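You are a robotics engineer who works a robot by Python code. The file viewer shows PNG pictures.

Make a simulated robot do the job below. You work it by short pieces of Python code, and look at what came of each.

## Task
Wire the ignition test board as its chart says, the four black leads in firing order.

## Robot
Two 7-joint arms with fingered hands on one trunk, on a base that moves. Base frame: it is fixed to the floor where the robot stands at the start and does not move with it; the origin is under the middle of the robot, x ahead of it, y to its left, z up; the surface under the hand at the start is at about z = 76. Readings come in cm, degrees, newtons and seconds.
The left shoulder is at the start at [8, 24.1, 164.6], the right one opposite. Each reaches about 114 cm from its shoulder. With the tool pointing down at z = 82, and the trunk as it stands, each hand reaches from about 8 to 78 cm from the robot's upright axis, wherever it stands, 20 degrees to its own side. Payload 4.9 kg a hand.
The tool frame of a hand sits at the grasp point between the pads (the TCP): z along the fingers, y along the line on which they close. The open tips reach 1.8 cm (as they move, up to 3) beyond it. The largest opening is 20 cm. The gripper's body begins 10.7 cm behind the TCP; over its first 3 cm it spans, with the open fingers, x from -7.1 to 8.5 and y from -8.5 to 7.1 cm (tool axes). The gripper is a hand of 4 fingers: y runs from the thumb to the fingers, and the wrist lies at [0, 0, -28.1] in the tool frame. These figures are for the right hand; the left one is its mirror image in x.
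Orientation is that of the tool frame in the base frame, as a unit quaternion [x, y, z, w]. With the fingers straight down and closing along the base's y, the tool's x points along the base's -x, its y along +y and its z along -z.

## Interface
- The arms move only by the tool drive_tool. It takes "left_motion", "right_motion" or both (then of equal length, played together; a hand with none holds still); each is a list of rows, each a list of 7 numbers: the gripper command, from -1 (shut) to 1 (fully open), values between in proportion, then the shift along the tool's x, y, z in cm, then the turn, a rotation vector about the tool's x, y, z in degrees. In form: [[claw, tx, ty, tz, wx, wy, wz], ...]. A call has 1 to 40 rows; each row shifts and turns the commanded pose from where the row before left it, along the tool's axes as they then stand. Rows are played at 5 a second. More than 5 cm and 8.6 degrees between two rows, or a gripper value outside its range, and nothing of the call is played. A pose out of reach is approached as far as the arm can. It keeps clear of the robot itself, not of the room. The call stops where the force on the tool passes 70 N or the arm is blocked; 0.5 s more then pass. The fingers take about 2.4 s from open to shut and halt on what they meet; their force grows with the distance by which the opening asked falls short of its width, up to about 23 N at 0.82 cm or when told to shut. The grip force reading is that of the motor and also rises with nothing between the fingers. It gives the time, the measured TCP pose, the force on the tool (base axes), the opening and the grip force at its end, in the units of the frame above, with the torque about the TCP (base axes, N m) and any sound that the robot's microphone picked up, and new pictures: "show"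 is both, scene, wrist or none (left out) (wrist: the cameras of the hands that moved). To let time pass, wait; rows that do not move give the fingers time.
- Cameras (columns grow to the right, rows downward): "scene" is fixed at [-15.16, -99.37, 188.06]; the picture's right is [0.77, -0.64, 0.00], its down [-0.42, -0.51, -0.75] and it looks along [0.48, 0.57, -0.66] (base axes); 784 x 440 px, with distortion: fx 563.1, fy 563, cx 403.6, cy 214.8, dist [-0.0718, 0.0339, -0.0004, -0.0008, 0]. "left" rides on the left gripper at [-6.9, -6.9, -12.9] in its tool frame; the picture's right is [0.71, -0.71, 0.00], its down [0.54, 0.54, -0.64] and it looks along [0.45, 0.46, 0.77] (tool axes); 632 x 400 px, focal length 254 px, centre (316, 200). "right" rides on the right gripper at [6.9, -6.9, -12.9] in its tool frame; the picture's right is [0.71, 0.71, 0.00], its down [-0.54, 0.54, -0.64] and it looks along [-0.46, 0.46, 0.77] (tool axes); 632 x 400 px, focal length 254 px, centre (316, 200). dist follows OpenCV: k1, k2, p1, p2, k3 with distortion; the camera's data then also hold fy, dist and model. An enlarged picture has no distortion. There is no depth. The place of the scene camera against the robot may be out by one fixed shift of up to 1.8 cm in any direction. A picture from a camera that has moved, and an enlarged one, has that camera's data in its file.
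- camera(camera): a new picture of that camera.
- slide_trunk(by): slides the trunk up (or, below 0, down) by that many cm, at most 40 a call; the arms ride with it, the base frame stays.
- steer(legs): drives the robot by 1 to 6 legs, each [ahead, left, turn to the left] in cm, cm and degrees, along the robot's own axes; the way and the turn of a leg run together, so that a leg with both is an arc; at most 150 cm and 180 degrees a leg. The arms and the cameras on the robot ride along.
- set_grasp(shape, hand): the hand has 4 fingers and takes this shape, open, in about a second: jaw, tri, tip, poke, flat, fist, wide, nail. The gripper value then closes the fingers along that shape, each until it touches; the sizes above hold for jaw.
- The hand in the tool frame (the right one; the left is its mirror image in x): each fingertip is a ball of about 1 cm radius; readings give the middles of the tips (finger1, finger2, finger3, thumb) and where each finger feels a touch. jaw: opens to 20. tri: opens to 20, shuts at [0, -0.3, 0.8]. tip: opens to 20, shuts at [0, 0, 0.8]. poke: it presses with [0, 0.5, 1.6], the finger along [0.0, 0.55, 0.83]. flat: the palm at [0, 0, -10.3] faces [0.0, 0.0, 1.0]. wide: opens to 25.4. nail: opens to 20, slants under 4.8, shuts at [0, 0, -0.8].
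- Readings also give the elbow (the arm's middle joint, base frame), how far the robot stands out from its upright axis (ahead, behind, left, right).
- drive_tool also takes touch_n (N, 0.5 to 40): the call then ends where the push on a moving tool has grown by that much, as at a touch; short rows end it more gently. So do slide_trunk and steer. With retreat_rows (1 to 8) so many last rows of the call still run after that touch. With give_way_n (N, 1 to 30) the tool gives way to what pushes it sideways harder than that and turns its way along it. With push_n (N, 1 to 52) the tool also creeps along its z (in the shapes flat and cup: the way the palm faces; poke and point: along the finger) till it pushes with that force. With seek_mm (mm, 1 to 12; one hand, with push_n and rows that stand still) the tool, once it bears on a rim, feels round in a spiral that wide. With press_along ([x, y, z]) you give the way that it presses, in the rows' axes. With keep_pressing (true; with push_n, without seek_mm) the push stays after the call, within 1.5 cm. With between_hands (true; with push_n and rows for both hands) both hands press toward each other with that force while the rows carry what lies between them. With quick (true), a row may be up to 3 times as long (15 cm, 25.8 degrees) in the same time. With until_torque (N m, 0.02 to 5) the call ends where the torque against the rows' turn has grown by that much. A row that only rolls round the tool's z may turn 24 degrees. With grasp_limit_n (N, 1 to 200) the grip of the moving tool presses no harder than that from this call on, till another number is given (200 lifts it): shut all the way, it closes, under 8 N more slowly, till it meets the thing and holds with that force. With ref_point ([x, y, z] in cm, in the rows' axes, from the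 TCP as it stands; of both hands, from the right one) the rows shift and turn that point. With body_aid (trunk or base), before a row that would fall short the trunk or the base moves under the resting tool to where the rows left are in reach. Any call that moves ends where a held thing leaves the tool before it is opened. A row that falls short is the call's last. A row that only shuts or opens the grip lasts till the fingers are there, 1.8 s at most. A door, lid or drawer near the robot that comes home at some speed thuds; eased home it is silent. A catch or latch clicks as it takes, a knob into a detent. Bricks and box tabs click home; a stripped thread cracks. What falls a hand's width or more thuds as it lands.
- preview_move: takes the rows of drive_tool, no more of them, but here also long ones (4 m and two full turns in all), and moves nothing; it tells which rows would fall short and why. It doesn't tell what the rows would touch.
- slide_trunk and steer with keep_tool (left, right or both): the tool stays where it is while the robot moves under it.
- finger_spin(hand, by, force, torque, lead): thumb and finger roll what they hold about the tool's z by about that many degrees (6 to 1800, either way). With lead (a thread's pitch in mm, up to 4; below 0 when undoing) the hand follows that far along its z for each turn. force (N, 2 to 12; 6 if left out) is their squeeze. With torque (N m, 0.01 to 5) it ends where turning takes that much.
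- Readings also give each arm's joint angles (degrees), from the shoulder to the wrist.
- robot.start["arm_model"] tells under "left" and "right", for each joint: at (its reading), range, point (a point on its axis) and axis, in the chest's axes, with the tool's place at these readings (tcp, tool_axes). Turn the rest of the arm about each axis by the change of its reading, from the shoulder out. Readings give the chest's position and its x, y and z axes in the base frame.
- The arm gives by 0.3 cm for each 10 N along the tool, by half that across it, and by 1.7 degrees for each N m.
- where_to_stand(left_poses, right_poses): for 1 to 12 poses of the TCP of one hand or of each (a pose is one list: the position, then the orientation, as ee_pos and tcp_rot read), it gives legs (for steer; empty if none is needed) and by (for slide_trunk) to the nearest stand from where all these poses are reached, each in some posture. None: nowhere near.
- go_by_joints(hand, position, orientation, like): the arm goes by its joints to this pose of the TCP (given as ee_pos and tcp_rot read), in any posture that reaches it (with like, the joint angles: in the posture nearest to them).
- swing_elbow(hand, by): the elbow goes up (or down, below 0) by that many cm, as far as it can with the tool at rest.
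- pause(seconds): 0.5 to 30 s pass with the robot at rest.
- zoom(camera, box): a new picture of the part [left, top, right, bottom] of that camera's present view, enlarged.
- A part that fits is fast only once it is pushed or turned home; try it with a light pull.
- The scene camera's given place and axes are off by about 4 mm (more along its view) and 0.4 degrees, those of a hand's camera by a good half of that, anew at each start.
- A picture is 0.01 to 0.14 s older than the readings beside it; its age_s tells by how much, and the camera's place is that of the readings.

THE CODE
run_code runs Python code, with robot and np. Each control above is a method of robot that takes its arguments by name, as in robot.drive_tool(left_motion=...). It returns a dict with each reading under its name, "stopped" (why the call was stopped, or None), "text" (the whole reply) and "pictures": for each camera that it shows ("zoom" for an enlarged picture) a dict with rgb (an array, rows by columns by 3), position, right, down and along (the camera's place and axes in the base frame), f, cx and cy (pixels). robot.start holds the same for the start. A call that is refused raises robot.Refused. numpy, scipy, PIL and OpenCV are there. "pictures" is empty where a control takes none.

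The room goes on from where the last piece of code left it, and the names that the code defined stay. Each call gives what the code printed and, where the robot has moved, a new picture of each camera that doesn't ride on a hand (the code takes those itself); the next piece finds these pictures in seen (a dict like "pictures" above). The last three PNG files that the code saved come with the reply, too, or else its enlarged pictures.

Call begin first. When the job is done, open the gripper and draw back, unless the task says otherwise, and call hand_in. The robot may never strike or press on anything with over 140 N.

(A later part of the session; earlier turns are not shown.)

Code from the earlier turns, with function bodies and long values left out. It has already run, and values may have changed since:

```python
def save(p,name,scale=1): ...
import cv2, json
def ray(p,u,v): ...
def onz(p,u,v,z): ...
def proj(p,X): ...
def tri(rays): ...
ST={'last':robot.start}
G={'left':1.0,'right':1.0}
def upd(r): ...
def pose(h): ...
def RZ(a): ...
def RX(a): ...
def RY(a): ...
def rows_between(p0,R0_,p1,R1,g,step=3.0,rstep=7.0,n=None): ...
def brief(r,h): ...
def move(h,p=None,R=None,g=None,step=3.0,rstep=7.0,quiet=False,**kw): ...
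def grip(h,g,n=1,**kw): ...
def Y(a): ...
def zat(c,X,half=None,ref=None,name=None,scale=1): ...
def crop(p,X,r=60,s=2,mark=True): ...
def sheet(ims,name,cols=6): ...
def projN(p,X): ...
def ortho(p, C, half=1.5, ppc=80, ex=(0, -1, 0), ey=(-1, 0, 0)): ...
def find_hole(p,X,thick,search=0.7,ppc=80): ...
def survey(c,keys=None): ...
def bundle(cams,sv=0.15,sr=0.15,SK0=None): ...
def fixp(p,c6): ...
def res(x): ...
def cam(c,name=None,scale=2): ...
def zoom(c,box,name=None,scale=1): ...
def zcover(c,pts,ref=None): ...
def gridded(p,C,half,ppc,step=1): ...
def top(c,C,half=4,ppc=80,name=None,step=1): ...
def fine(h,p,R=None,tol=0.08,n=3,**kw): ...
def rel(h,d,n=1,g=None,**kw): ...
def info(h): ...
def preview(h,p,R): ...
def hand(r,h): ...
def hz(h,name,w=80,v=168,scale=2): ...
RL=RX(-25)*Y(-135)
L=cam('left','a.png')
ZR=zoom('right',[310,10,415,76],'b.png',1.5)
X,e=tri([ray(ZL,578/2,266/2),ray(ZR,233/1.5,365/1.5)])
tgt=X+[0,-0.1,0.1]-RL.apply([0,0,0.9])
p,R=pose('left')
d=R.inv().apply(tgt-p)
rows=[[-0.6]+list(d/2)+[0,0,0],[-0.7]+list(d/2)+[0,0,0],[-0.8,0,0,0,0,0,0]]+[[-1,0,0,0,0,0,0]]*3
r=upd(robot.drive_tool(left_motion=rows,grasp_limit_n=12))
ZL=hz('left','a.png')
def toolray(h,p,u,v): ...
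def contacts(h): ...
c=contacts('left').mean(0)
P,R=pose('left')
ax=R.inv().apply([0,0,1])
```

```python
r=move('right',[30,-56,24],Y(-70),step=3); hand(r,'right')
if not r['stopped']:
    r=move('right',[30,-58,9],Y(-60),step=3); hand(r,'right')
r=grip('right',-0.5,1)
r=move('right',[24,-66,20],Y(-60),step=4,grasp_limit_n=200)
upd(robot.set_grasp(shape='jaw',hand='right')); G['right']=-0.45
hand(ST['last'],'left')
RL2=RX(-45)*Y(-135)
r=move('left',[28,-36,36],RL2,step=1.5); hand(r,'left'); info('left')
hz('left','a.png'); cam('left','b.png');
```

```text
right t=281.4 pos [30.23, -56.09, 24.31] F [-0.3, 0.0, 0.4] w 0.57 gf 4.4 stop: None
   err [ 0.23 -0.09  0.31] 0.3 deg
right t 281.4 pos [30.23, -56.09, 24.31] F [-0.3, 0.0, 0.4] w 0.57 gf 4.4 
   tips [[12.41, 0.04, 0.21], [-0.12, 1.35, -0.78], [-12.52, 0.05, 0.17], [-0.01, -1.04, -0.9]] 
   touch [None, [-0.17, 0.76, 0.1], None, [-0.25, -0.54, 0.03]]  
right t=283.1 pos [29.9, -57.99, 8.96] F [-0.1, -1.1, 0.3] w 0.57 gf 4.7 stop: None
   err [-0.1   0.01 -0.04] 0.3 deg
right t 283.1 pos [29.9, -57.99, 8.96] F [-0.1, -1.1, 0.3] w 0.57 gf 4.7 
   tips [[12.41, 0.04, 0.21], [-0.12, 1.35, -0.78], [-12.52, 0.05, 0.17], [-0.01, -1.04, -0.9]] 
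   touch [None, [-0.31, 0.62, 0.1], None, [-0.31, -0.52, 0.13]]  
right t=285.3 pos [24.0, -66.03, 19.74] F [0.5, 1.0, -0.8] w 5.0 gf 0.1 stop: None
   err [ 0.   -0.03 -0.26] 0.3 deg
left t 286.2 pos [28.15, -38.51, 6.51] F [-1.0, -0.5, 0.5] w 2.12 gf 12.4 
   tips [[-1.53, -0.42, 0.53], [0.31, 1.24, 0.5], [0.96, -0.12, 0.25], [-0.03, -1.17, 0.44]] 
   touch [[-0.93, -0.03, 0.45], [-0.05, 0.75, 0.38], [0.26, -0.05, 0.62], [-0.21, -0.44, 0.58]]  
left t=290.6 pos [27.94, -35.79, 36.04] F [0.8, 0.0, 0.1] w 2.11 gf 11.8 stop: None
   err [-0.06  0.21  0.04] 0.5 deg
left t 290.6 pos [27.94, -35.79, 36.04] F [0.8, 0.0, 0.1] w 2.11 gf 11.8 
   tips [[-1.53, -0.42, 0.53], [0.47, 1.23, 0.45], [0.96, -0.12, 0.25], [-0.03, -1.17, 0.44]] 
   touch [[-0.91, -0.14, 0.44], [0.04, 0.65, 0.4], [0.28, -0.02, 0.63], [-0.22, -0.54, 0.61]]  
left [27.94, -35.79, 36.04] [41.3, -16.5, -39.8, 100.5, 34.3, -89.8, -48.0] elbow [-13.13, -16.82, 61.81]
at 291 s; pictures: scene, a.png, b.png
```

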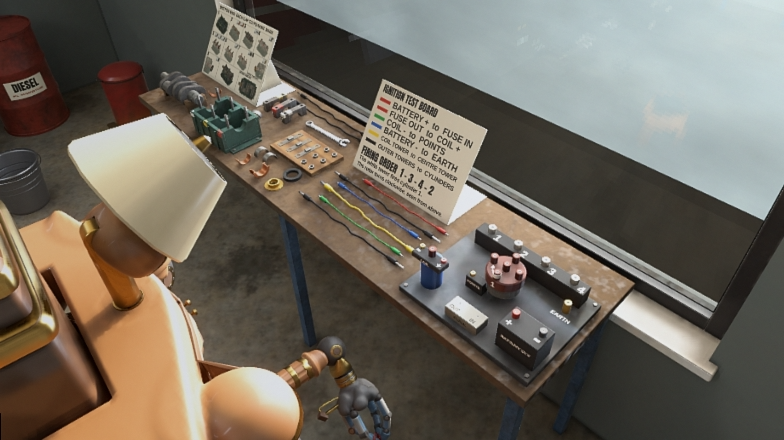

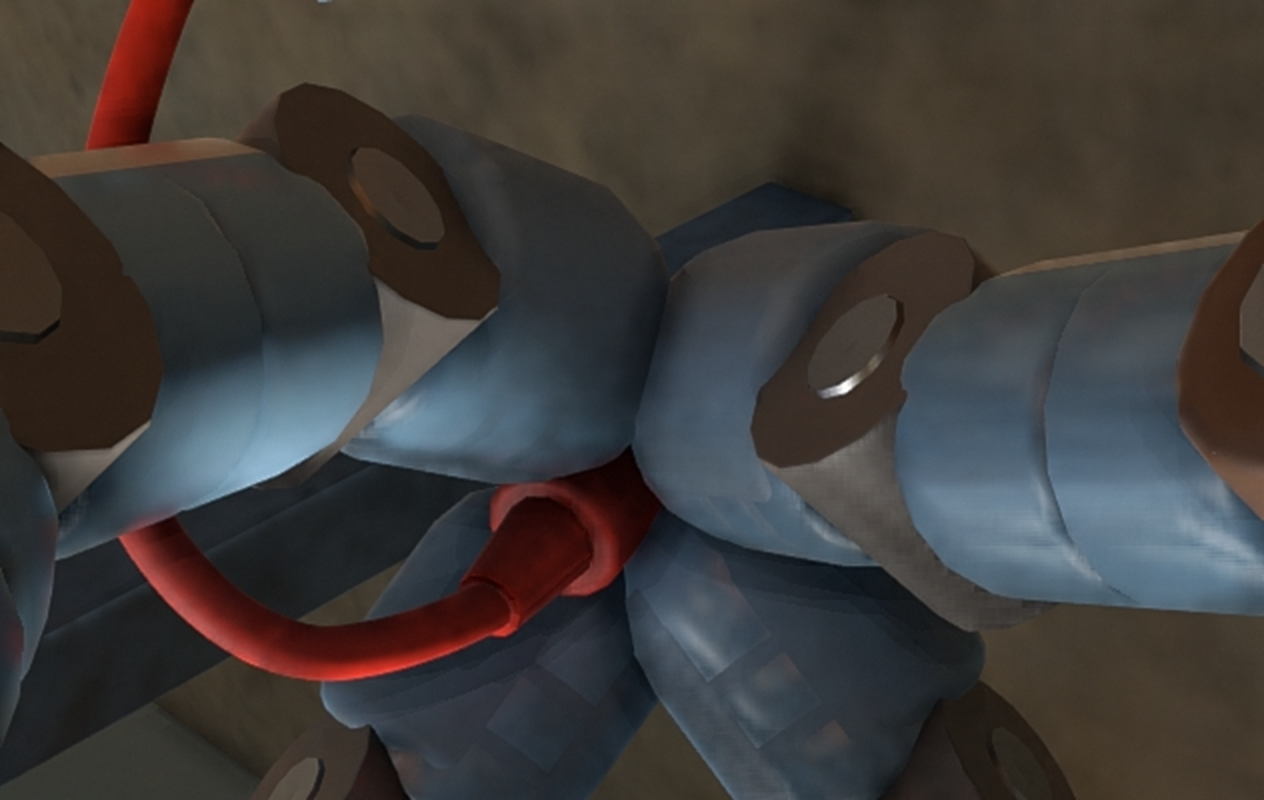

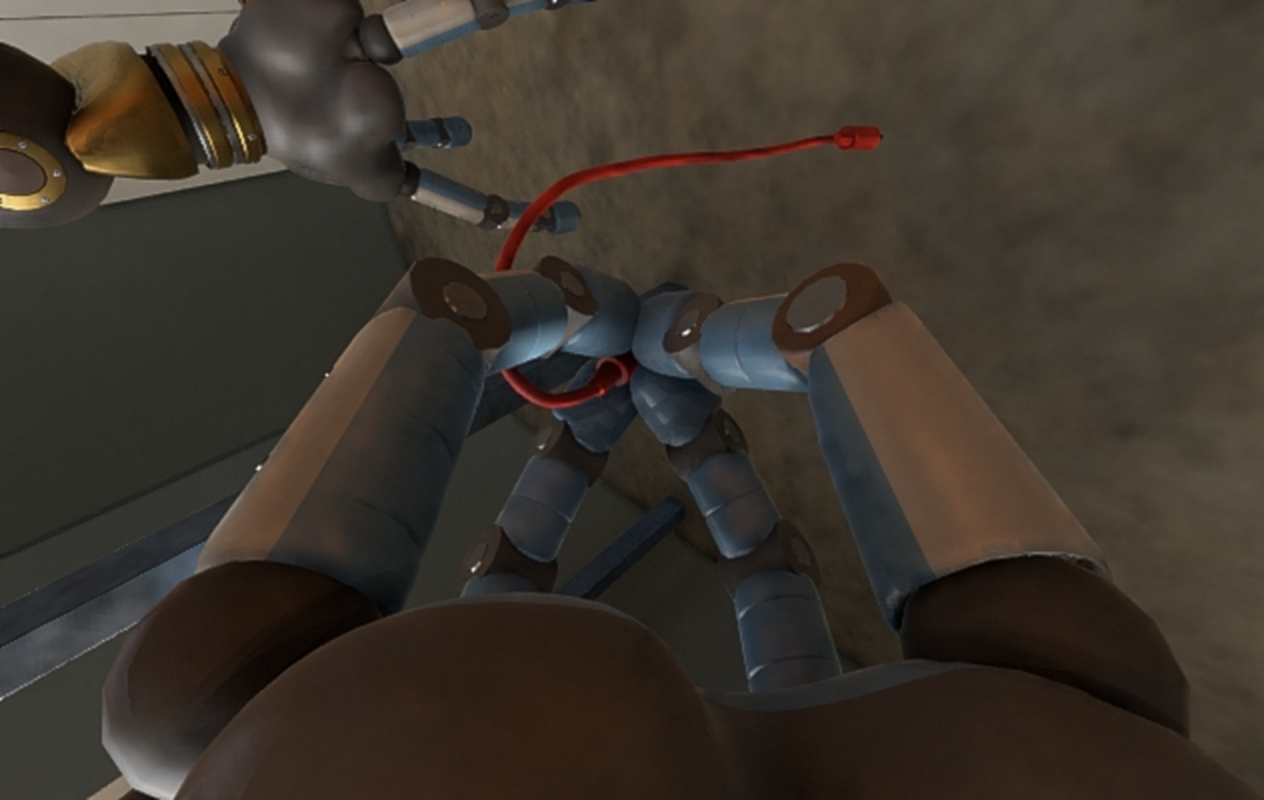

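```python
def cmask(rgb,col):
    a=cv2.GaussianBlur(rgb,(0,0),0.8); hsv=cv2.cvtColor(a,cv2.COLOR_RGB2HSV).astype(int); H,S_,V=hsv[...,0],hsv[...,1],hsv[...,2]
    if col=='red': m=((H<5)|(H>174))&(S_>135)&(V>35)
    if col=='green': m=(H>50)&(H<80)&(S_>100)&(V>30)
    if col=='blue': m=(H>107)&(H<120)&(S_>140)&(V>40)
    if col=='yellow': m=(H>20)&(H<32)&(S_>150)&(V>70)
    return m.astype(np.uint8)
def blob(p,col,X=None,rad=5):
    m=cmask(p['rgb'],col); m=cv2.morphologyEx(m,cv2.MORPH_CLOSE,np.ones((5,5),np.uint8))
    D=cv2.distanceTransform(m,cv2.DIST_L2,5)
    if X is not None:
        u,v=proj(p,X); rp=rad*p['f']/((np.array(X)-p['position'])@p['along'])
        yy,xx=np.mgrid[:m.shape[0],:m.shape[1]]; D=D*(np.hypot(xx-u,yy-v)<rp)
    ys,xs=np.where(D>0.85*D.max())
    return xs.mean()+.5,ys.mean()+.5,D.max()
def marked(p,pts,col=(0,255,0)):
    a=p['rgb'].copy()
    for u,v in pts: cv2.drawMarker(a,(int(u),int(v)),col,cv2.MARKER_CROSS,12,1)
    return a
def bright(a,g=0.65): return (255*(a/255.)**g).astype(np.uint8)
RR=RX(25)*Y(-45)
L=cam('left')
for z_ in (8,12,16): print(onz(L,858/2,138/2,z_))
r=move('right',[27,-51,18],RR,g=-0.45); info('right')
cam('right','a.png');cam('left','b.png');
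```

```text
[ 26.76 -42.58   8.  ]
[ 25.87 -40.9   12.  ]
[ 24.97 -39.23  16.  ]
right t=294.9 pos [26.85, -51.07, 18.04] F [-0.4, 0.6, -0.2] w 10.92 gf 0.0 stop: None
   err [-0.15 -0.07  0.04] 0.3 deg
right [26.85, -51.07, 18.04] [3.6, -8.9, 4.9, 80.2, 26.0, -76.4, -61.0] elbow [-10.48, -56.92, 60.67]
at 295 s; pictures: scene, a.png, b.png
```

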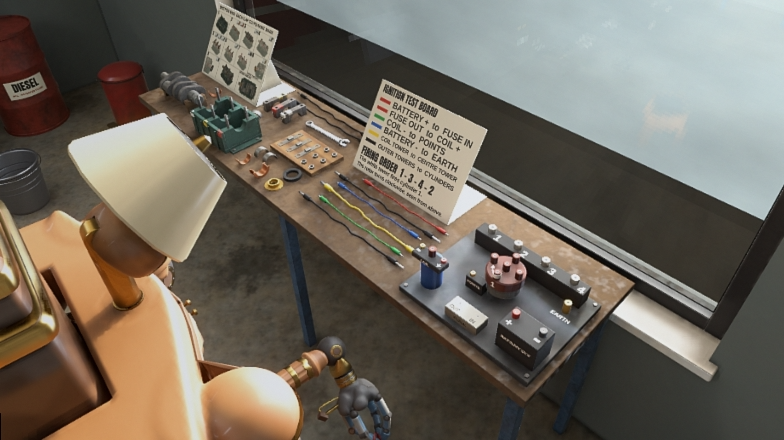

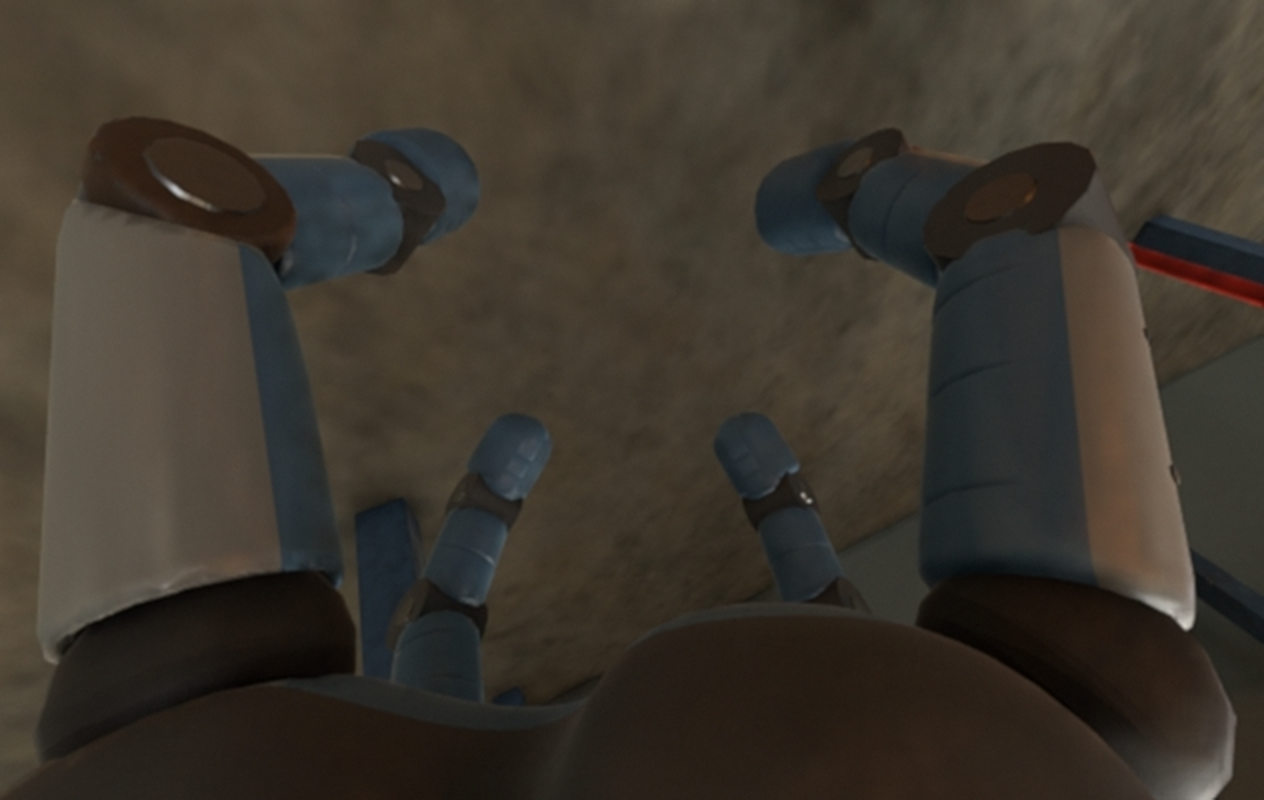

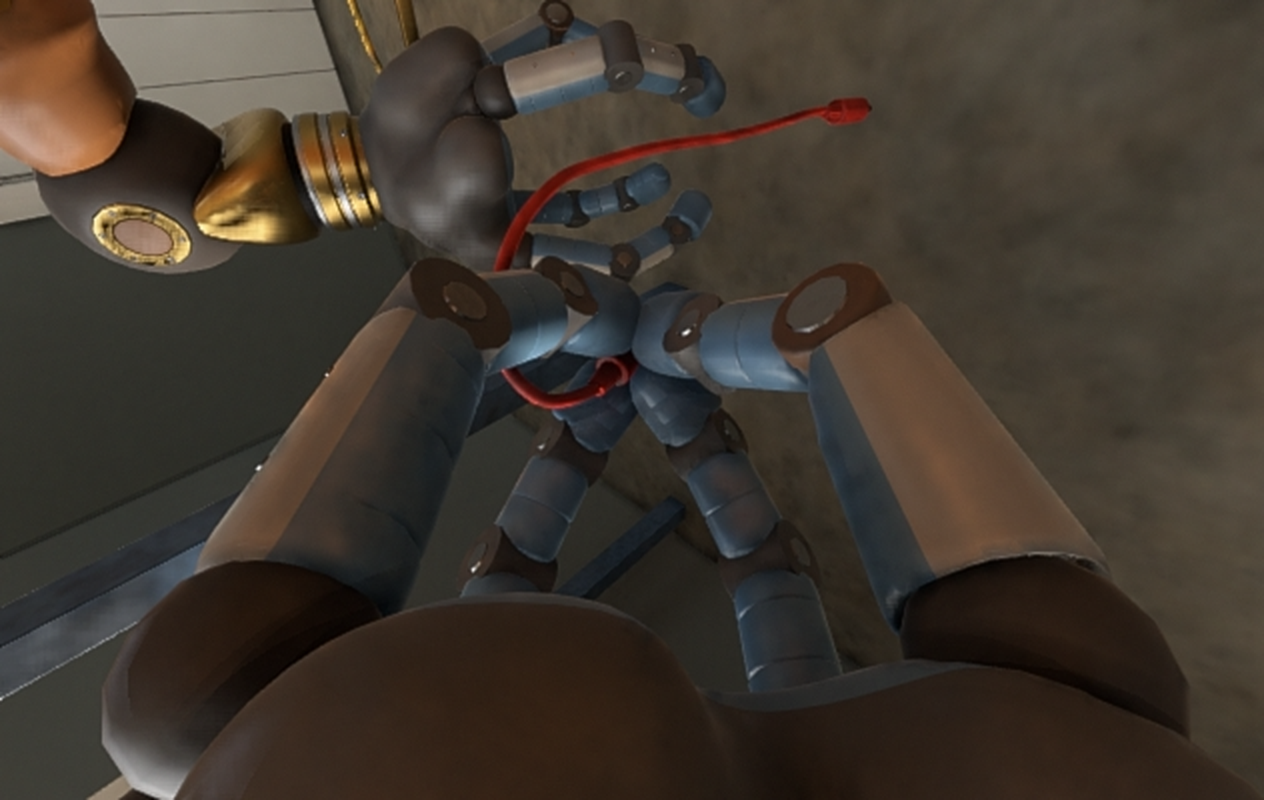

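```python
for i in range(8):
    upd(robot.pause(seconds=0.7 if i else 3))
    L=cam('left'); 
    m=cmask(L['rgb'],'red'); m[:, :400]=0; ys,xs=np.where(m>0); sel=xs>xs.max()-16
    print(ST['last']['time'],onz(L,xs[sel].mean()+.5,ys[sel].mean()+.5,12))
r=move('right',[25.6,-44.5,14],RR,g=-0.45,step=2)
Rr=cam('right','a.png');L=cam('left','b.png');
```

```text
300.4 [ 23.71 -41.4   12.  ]
301.2 [ 23.93 -40.26  12.  ]
301.9 [ 24.37 -41.3   12.  ]
302.7 [ 23.87 -41.81  12.  ]
303.4 [ 23.56 -40.76  12.  ]
304.2 [ 24.25 -40.73  12.  ]
304.9 [ 24.31 -41.47  12.  ]
305.7 [ 23.58 -41.3   12.  ]
right t=307.0 pos [25.67, -44.41, 13.84] F [-0.7, 0.3, 0.2] w 5.55 gf 0.1 stop: None
   err [ 0.07  0.09 -0.16] 0.3 deg
at 307 s; pictures: scene, a.png, b.png
```

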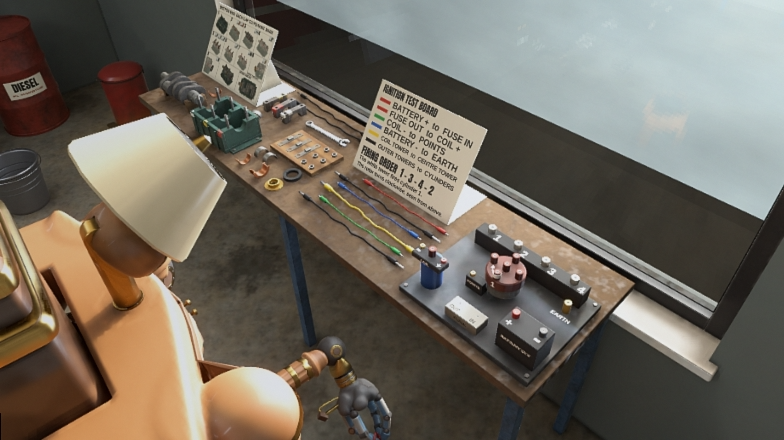

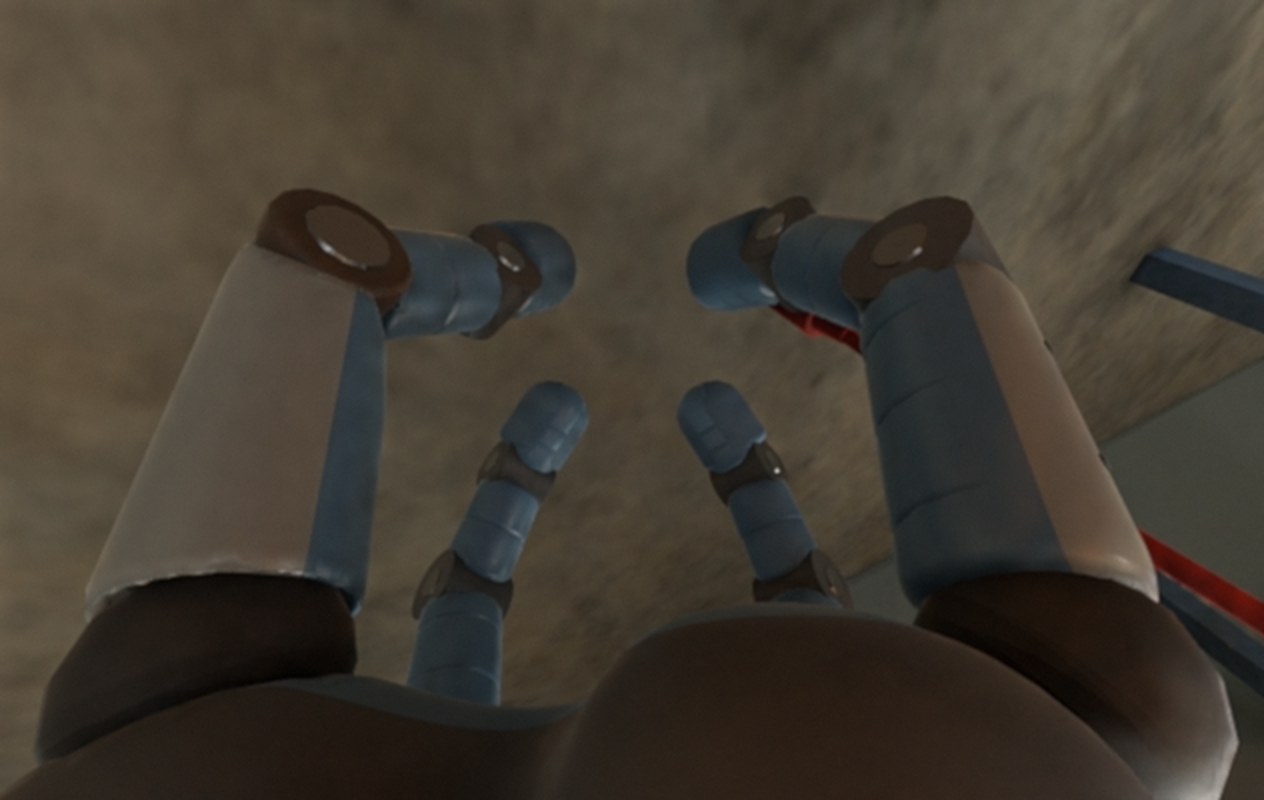

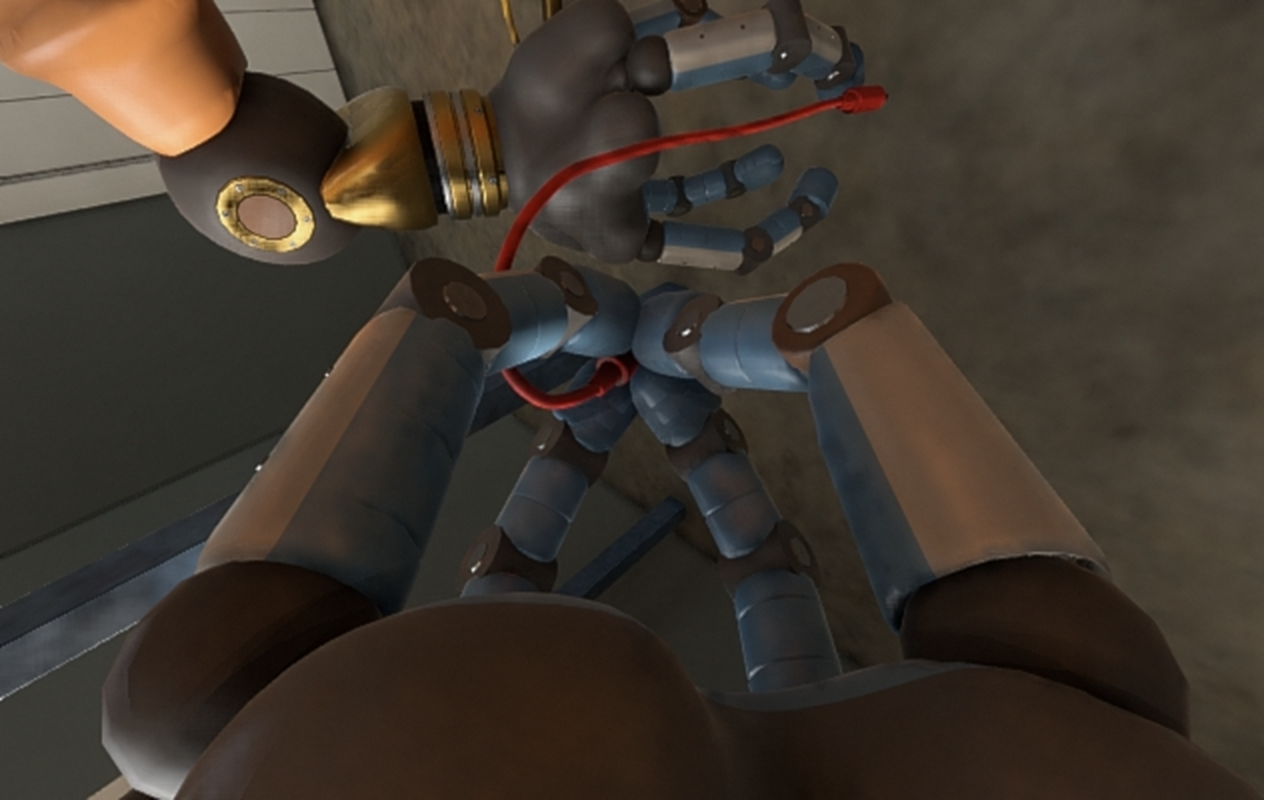

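```python
X,e=tri([ray(Rr,805/2,322/2),ray(L,848/2,101/2)]); print(X,e)
tgt=X+[0.1,0,-0.8]-RR.apply([0,0,0.6])
move('right',[tgt[0],-44,tgt[2]],RR,step=1,quiet=True)
r=move('right',tgt,RR,step=0.7)
r=grip('right',-0.72,1); r=grip('right',-0.72,6)
ZR=hz('right','a.png'); ZL=zat('left',X,name='b.png',scale=1.5)
p,R=pose('right'); c=p+R.apply([0,0,0.6]); print(proj(ZR,c)*2,proj(ZL,c)*1.5)
```

```text
[ 23.58 -40.31  16.16] [0.23883360901084139, 0.23883360901084247]
right t=312.2 pos [23.48, -40.39, 15.85] F [-0.8, -0.7, 0.2] w 5.55 gf 0.0 stop: None
   err [-0.2   0.17 -0.06] 0.5 deg
[649.61 474.46] [520.   286.17]
at 315 s; pictures: scene, a.png, b.png
```

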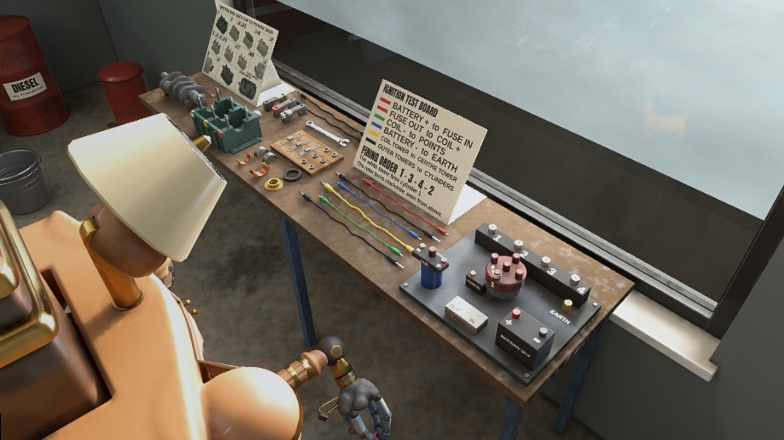

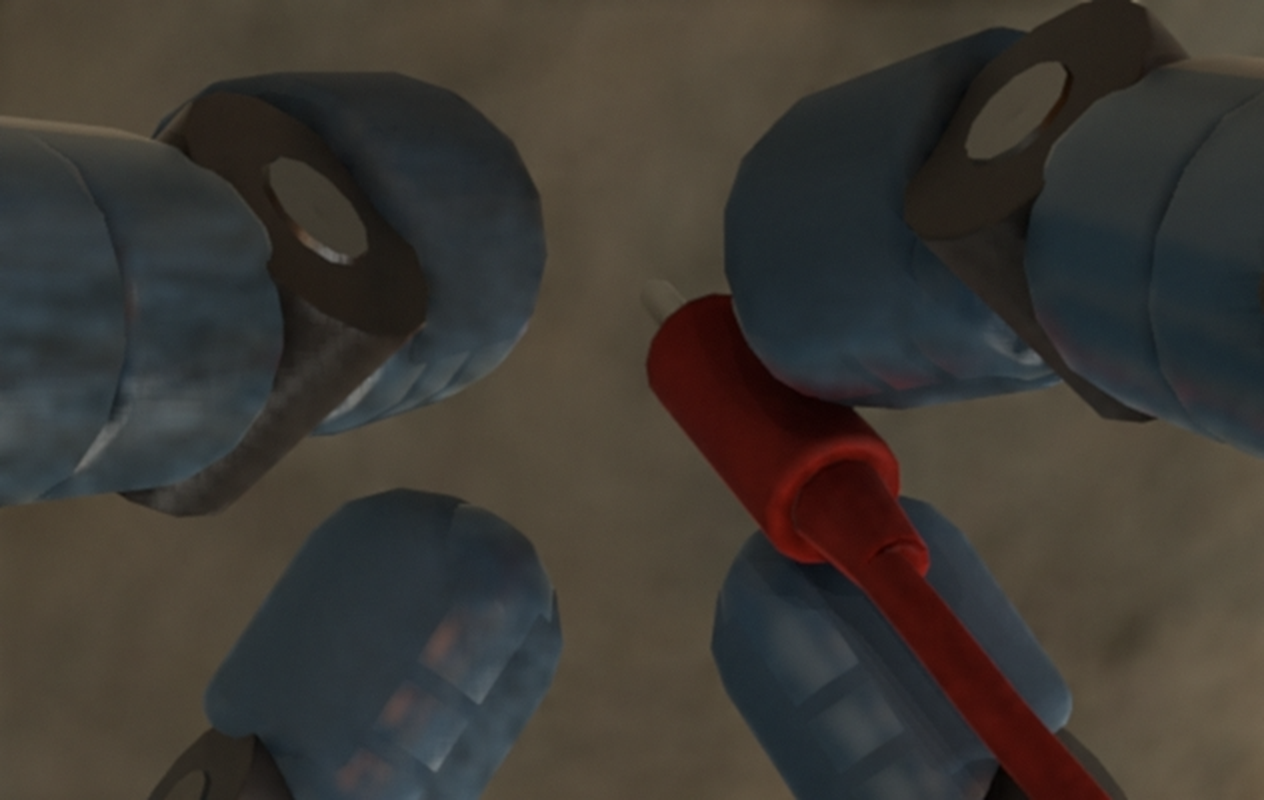

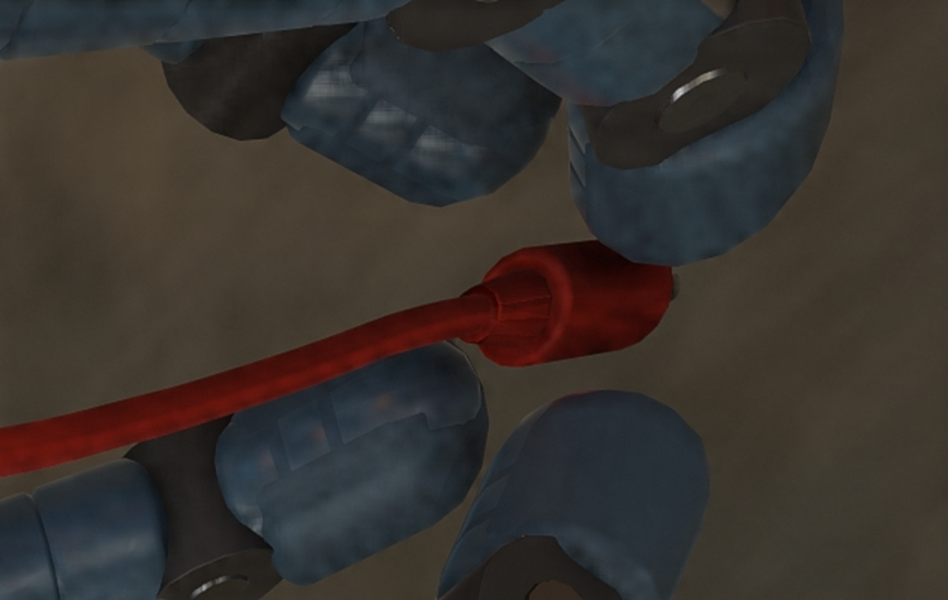

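```python
X,e=tri([ray(ZR,836/2,500/2),ray(ZL,527/1.5,306/1.5)]); print(X,e,c)
tgt=X+[0,0,-0.9]-RR.apply([0,0,0.55])
r=move('right',tgt,RR,step=0.5)
r=grip('right',-0.82,2); r=grip('right',-1,3,grasp_limit_n=12); hand(r,'right')
ZR=hz('right','a.png'); ZL=zat('left',X,name='b.png',scale=1.5)
```

```text
[ 23.29 -39.28  16.76] [0.16227621166241366, 0.1622762116624191] [ 23.49 -40.14  15.35]
right t=315.8 pos [23.32, -39.67, 16.36] F [1.1, 0.0, -0.7] w 2.89 gf 0.1 stop: None
   err [ 0.03 -0.16  0.  ] 0.2 deg
right t 318.9 pos [23.31, -39.66, 16.35] F [0.2, -0.8, 0.4] w 0.57 gf 12.3 
   tips [[1.5, -0.37, 0.67], [-0.34, 1.74, 0.7], [-0.93, 0.28, 0.81], [0.03, -0.73, 0.71]] 
   touch [[0.89, -0.04, 0.71], [-0.11, 1.05, 0.68], None, None]
at 319 s; pictures: scene, a.png, b.png
```

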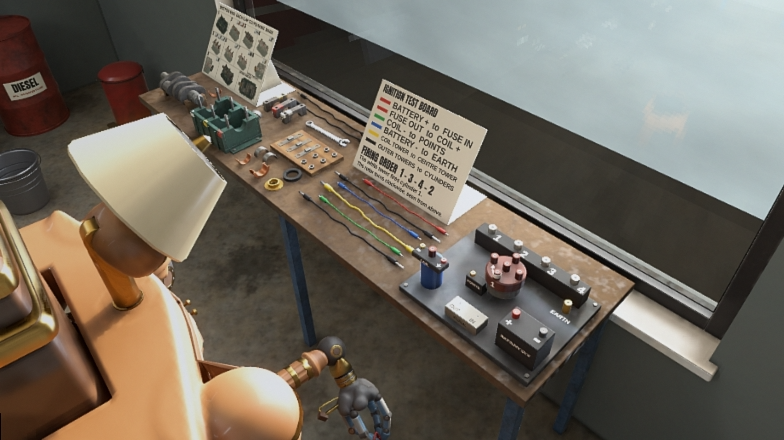

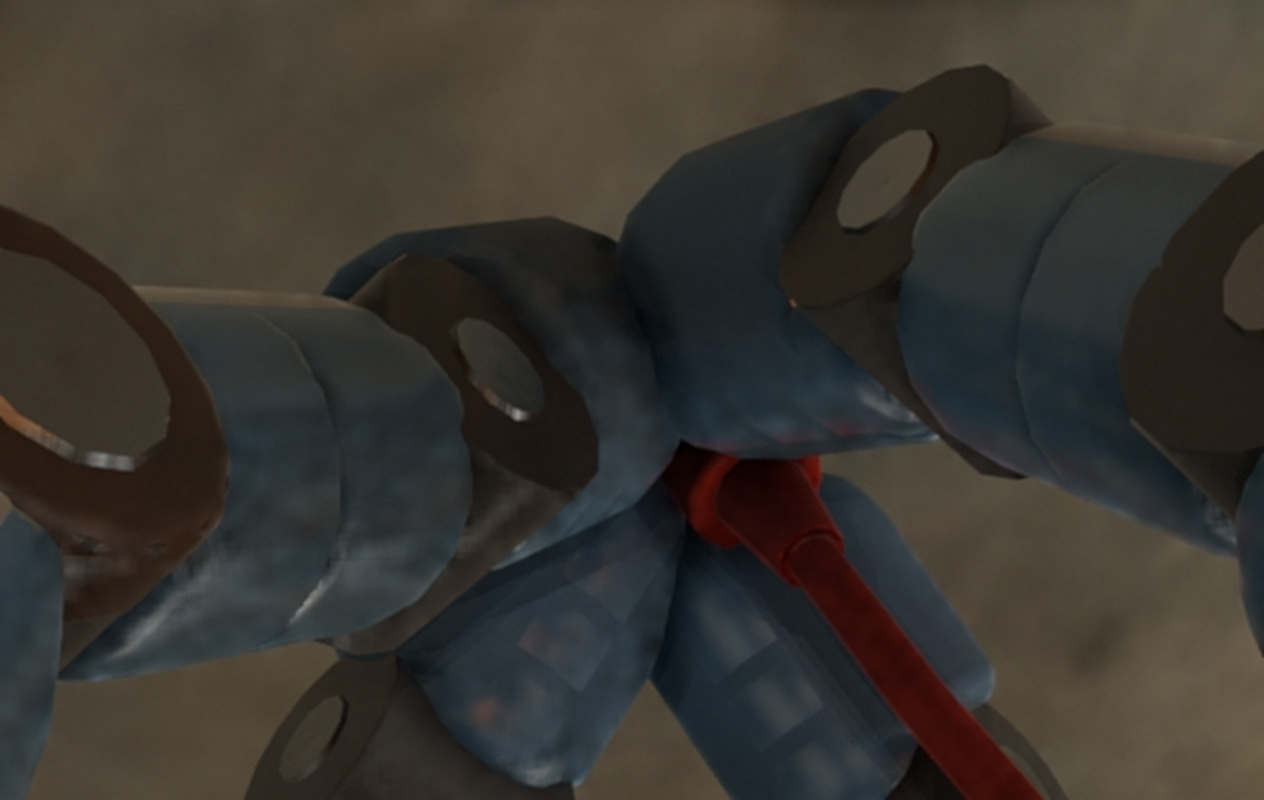

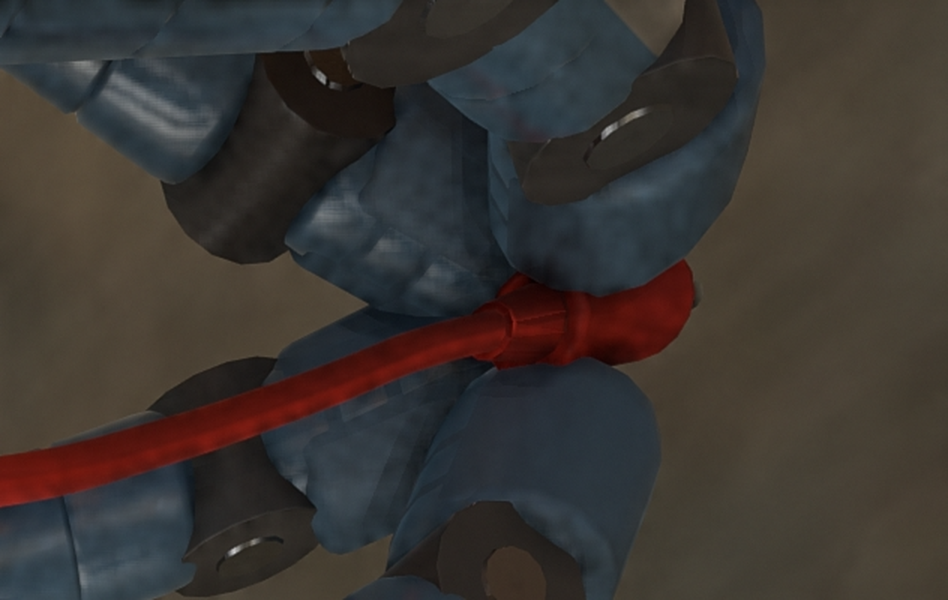

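```python
r=grip('right',-0.65,1); r=grip('right',-0.65,12)
ZR=hz('right','a.png'); ZL=zat('left',X,name='b.png',scale=1.5)
cam('left','c.png')
p,R=pose('right'); c=p+R.apply([0,0,0.6]); print(c,proj(ZR,c)*2,proj(ZL,c)*1.5)
```

```text
[ 23.31 -39.41  15.81] [638.14 487.3 ] [503.9  291.35]
at 323 s; pictures: scene, a.png, b.png, c.png
```

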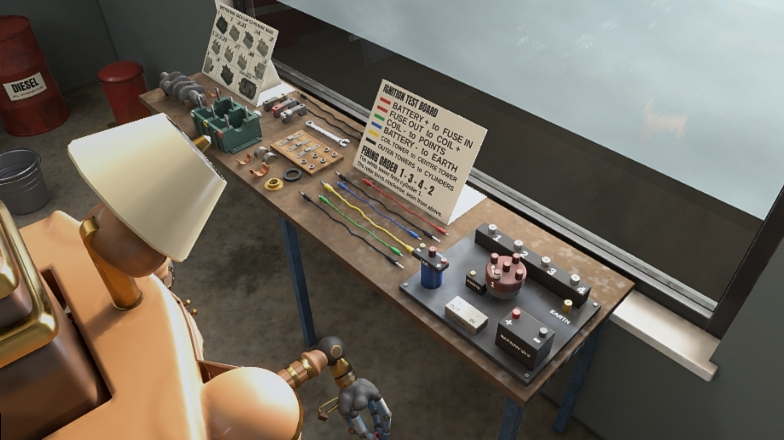

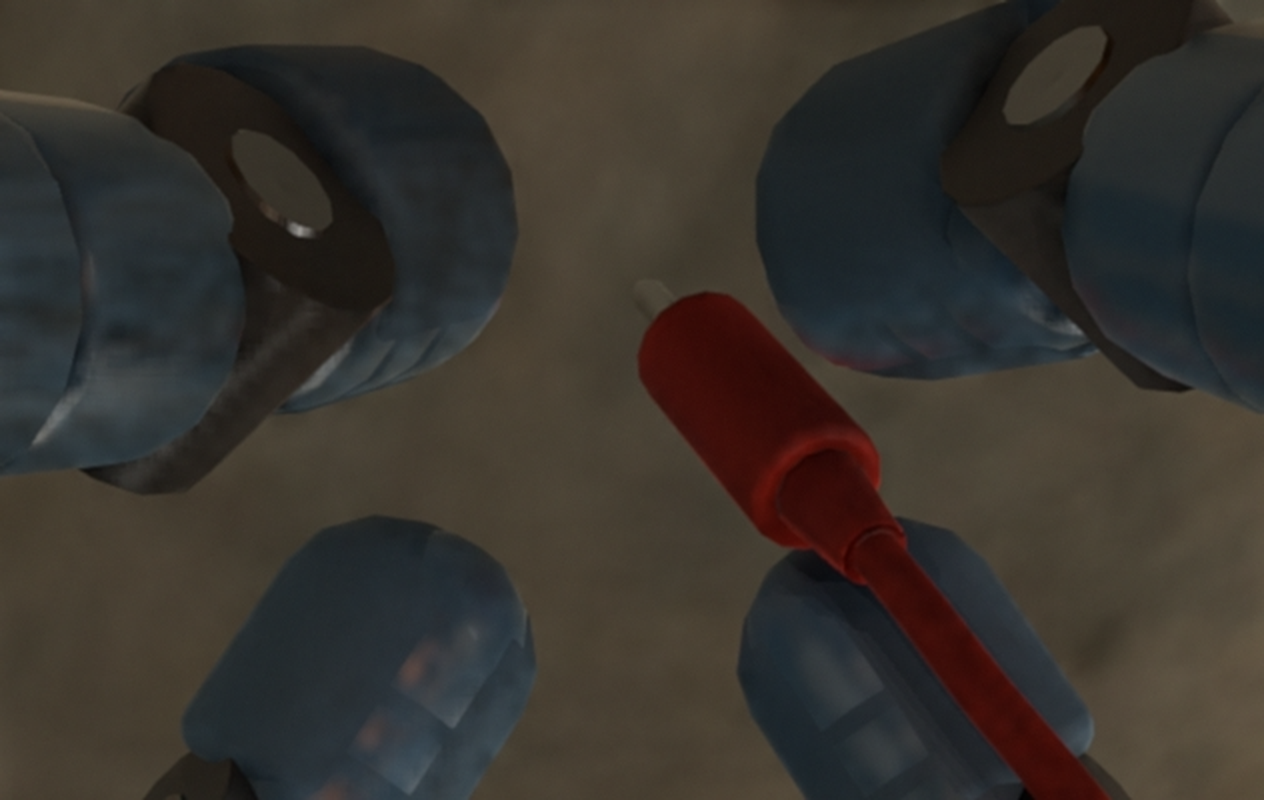

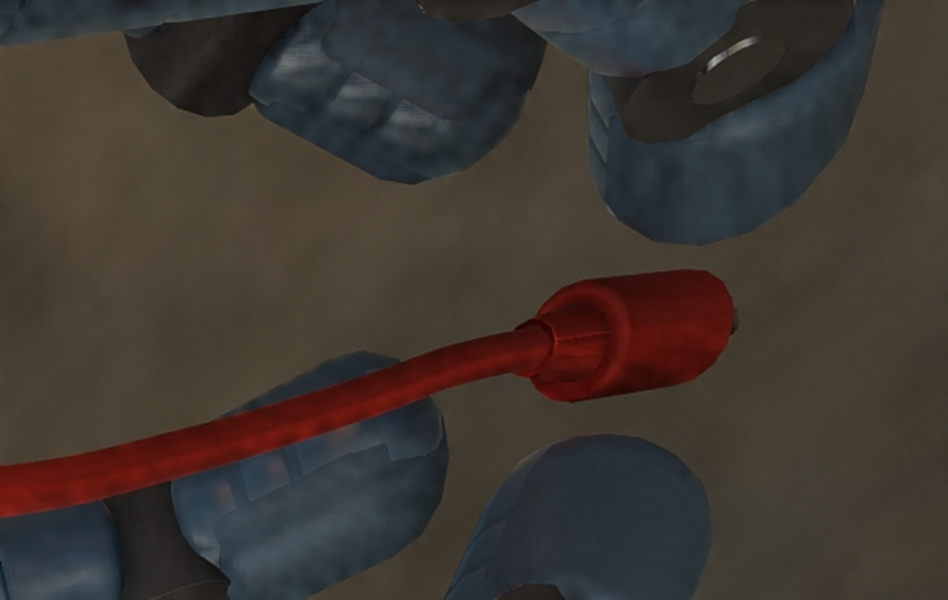

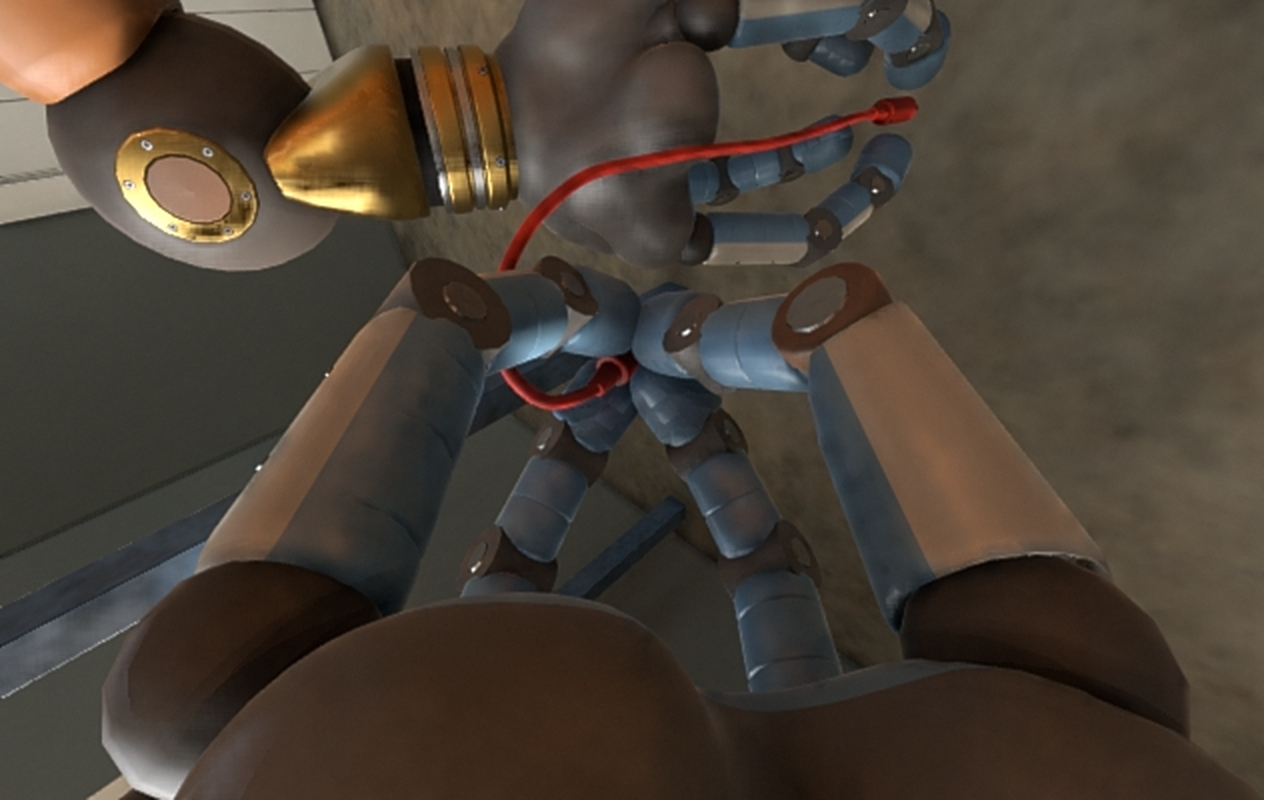

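```python
X,e=tri([ray(ZR,815/2,487/2),ray(ZL,580/1.5,340/1.5)]); print(X,e)
T,e=tri([ray(ZR,648/2,293/2),ray(ZL,730/1.5,320/1.5)]); print(T,e,(X-T)/np.linalg.norm(X-T),np.linalg.norm(X-T))
RR=RX(30)*Y(-45)
tgt=X+[0,-0.2,-1.0]-RR.apply([0,0,0.55])
r=move('right',tgt,RR,step=0.5,rstep=2)
r=grip('right',-0.7,1); r=grip('right',-0.7,10)
ZR=hz('right','a.png',scale=1.5); ZL=zat('left',X,name='b.png',scale=1.5)
p,R=pose('right'); c=p+R.apply([0,0,0.6]); print(c,proj(ZR,c)*1.5,proj(ZL,c)*1.5)
```

```text
[ 23.47 -38.1   16.38] [0.1158183277617075, 0.1158183277617116]
[ 23.68 -37.86  12.62] [0.13416056731792736, 0.13416056731791975] [-0.06 -0.06  1.  ] 3.77010033452311
right t=323.8 pos [23.43, -38.82, 16.15] F [0.7, -1.6, -0.8] w 3.52 gf 0.0 stop: None
   err [-0.04 -0.24  0.3 ] 1.6 deg
[ 23.45 -38.57  15.64] [500.81 349.6 ] [460.92 282.06]
at 327 s; pictures: scene, a.png, b.png
```

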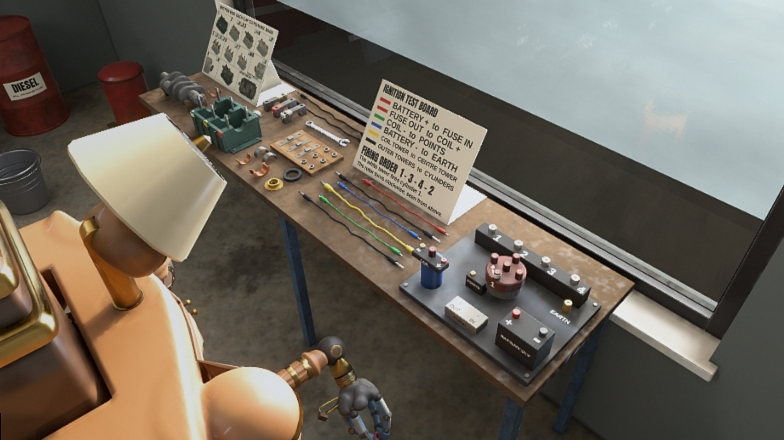

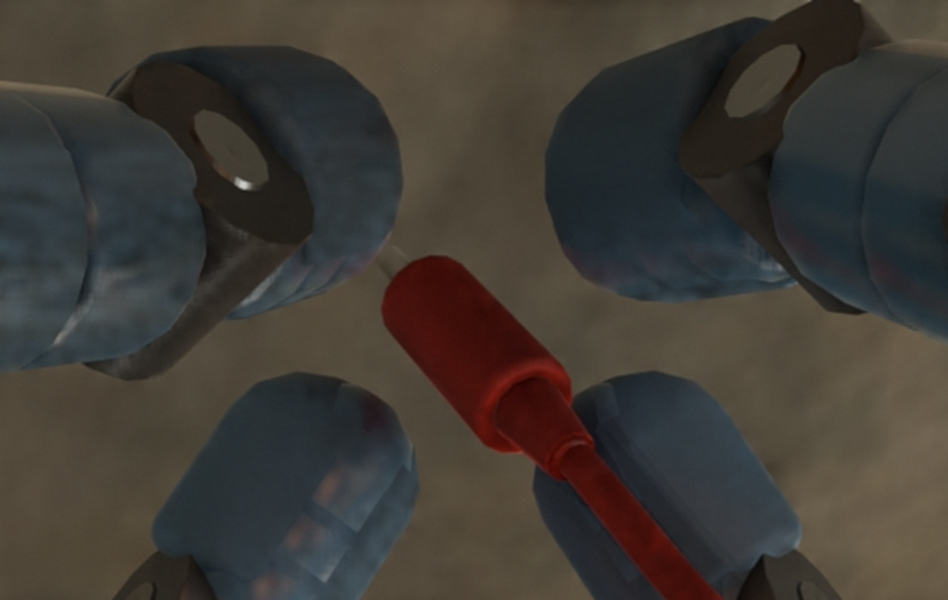

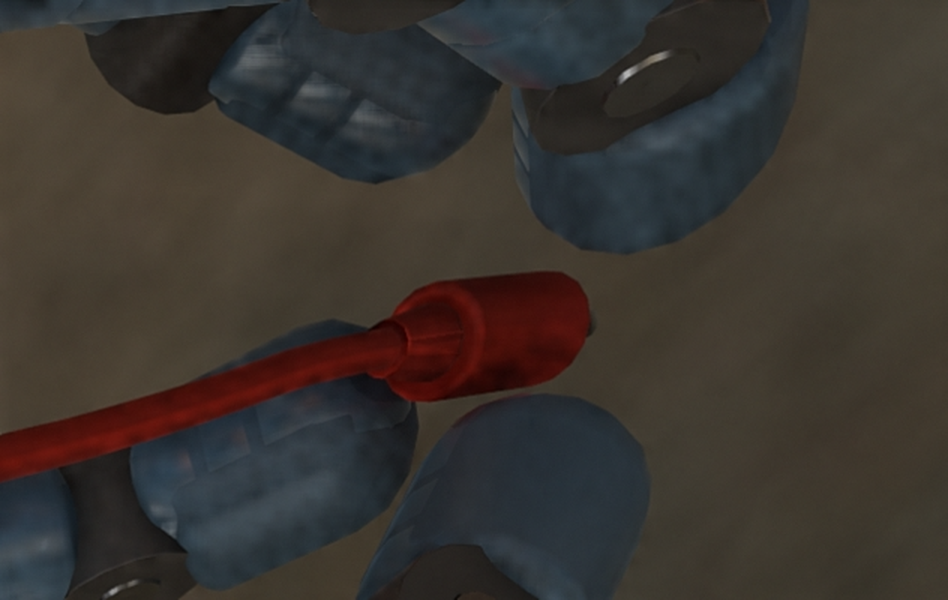

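```python
X,e=tri([ray(ZR,526/1.5,403/1.5),ray(ZL,437/1.5,341/1.5)]); print(X,e)
r=grip('right',-1,4,grasp_limit_n=12); hand(r,'right')
ZR=hz('right','a.png',scale=1.5); ZL=zat('left',X,name='b.png',scale=1.5)
```

```text
[ 23.96 -38.49  16.05] [0.015604969384067299, 0.01560496938406395]
right t 329.0 pos [23.45, -38.86, 16.17] F [-0.5, 0.1, 0.1] w 0.69 gf 12.1 
   tips [[1.28, 0.02, 0.84], [-0.02, 1.32, 0.77], [-1.31, -0.06, 0.83], [0.0, -1.31, 0.81]] 
   touch [[0.54, 0.02, 0.65], [0.0, 0.64, 0.72], [-0.69, 0.06, 1.01], [-0.02, -0.57, 0.96]]
at 329 s; pictures: scene, a.png, b.png
```

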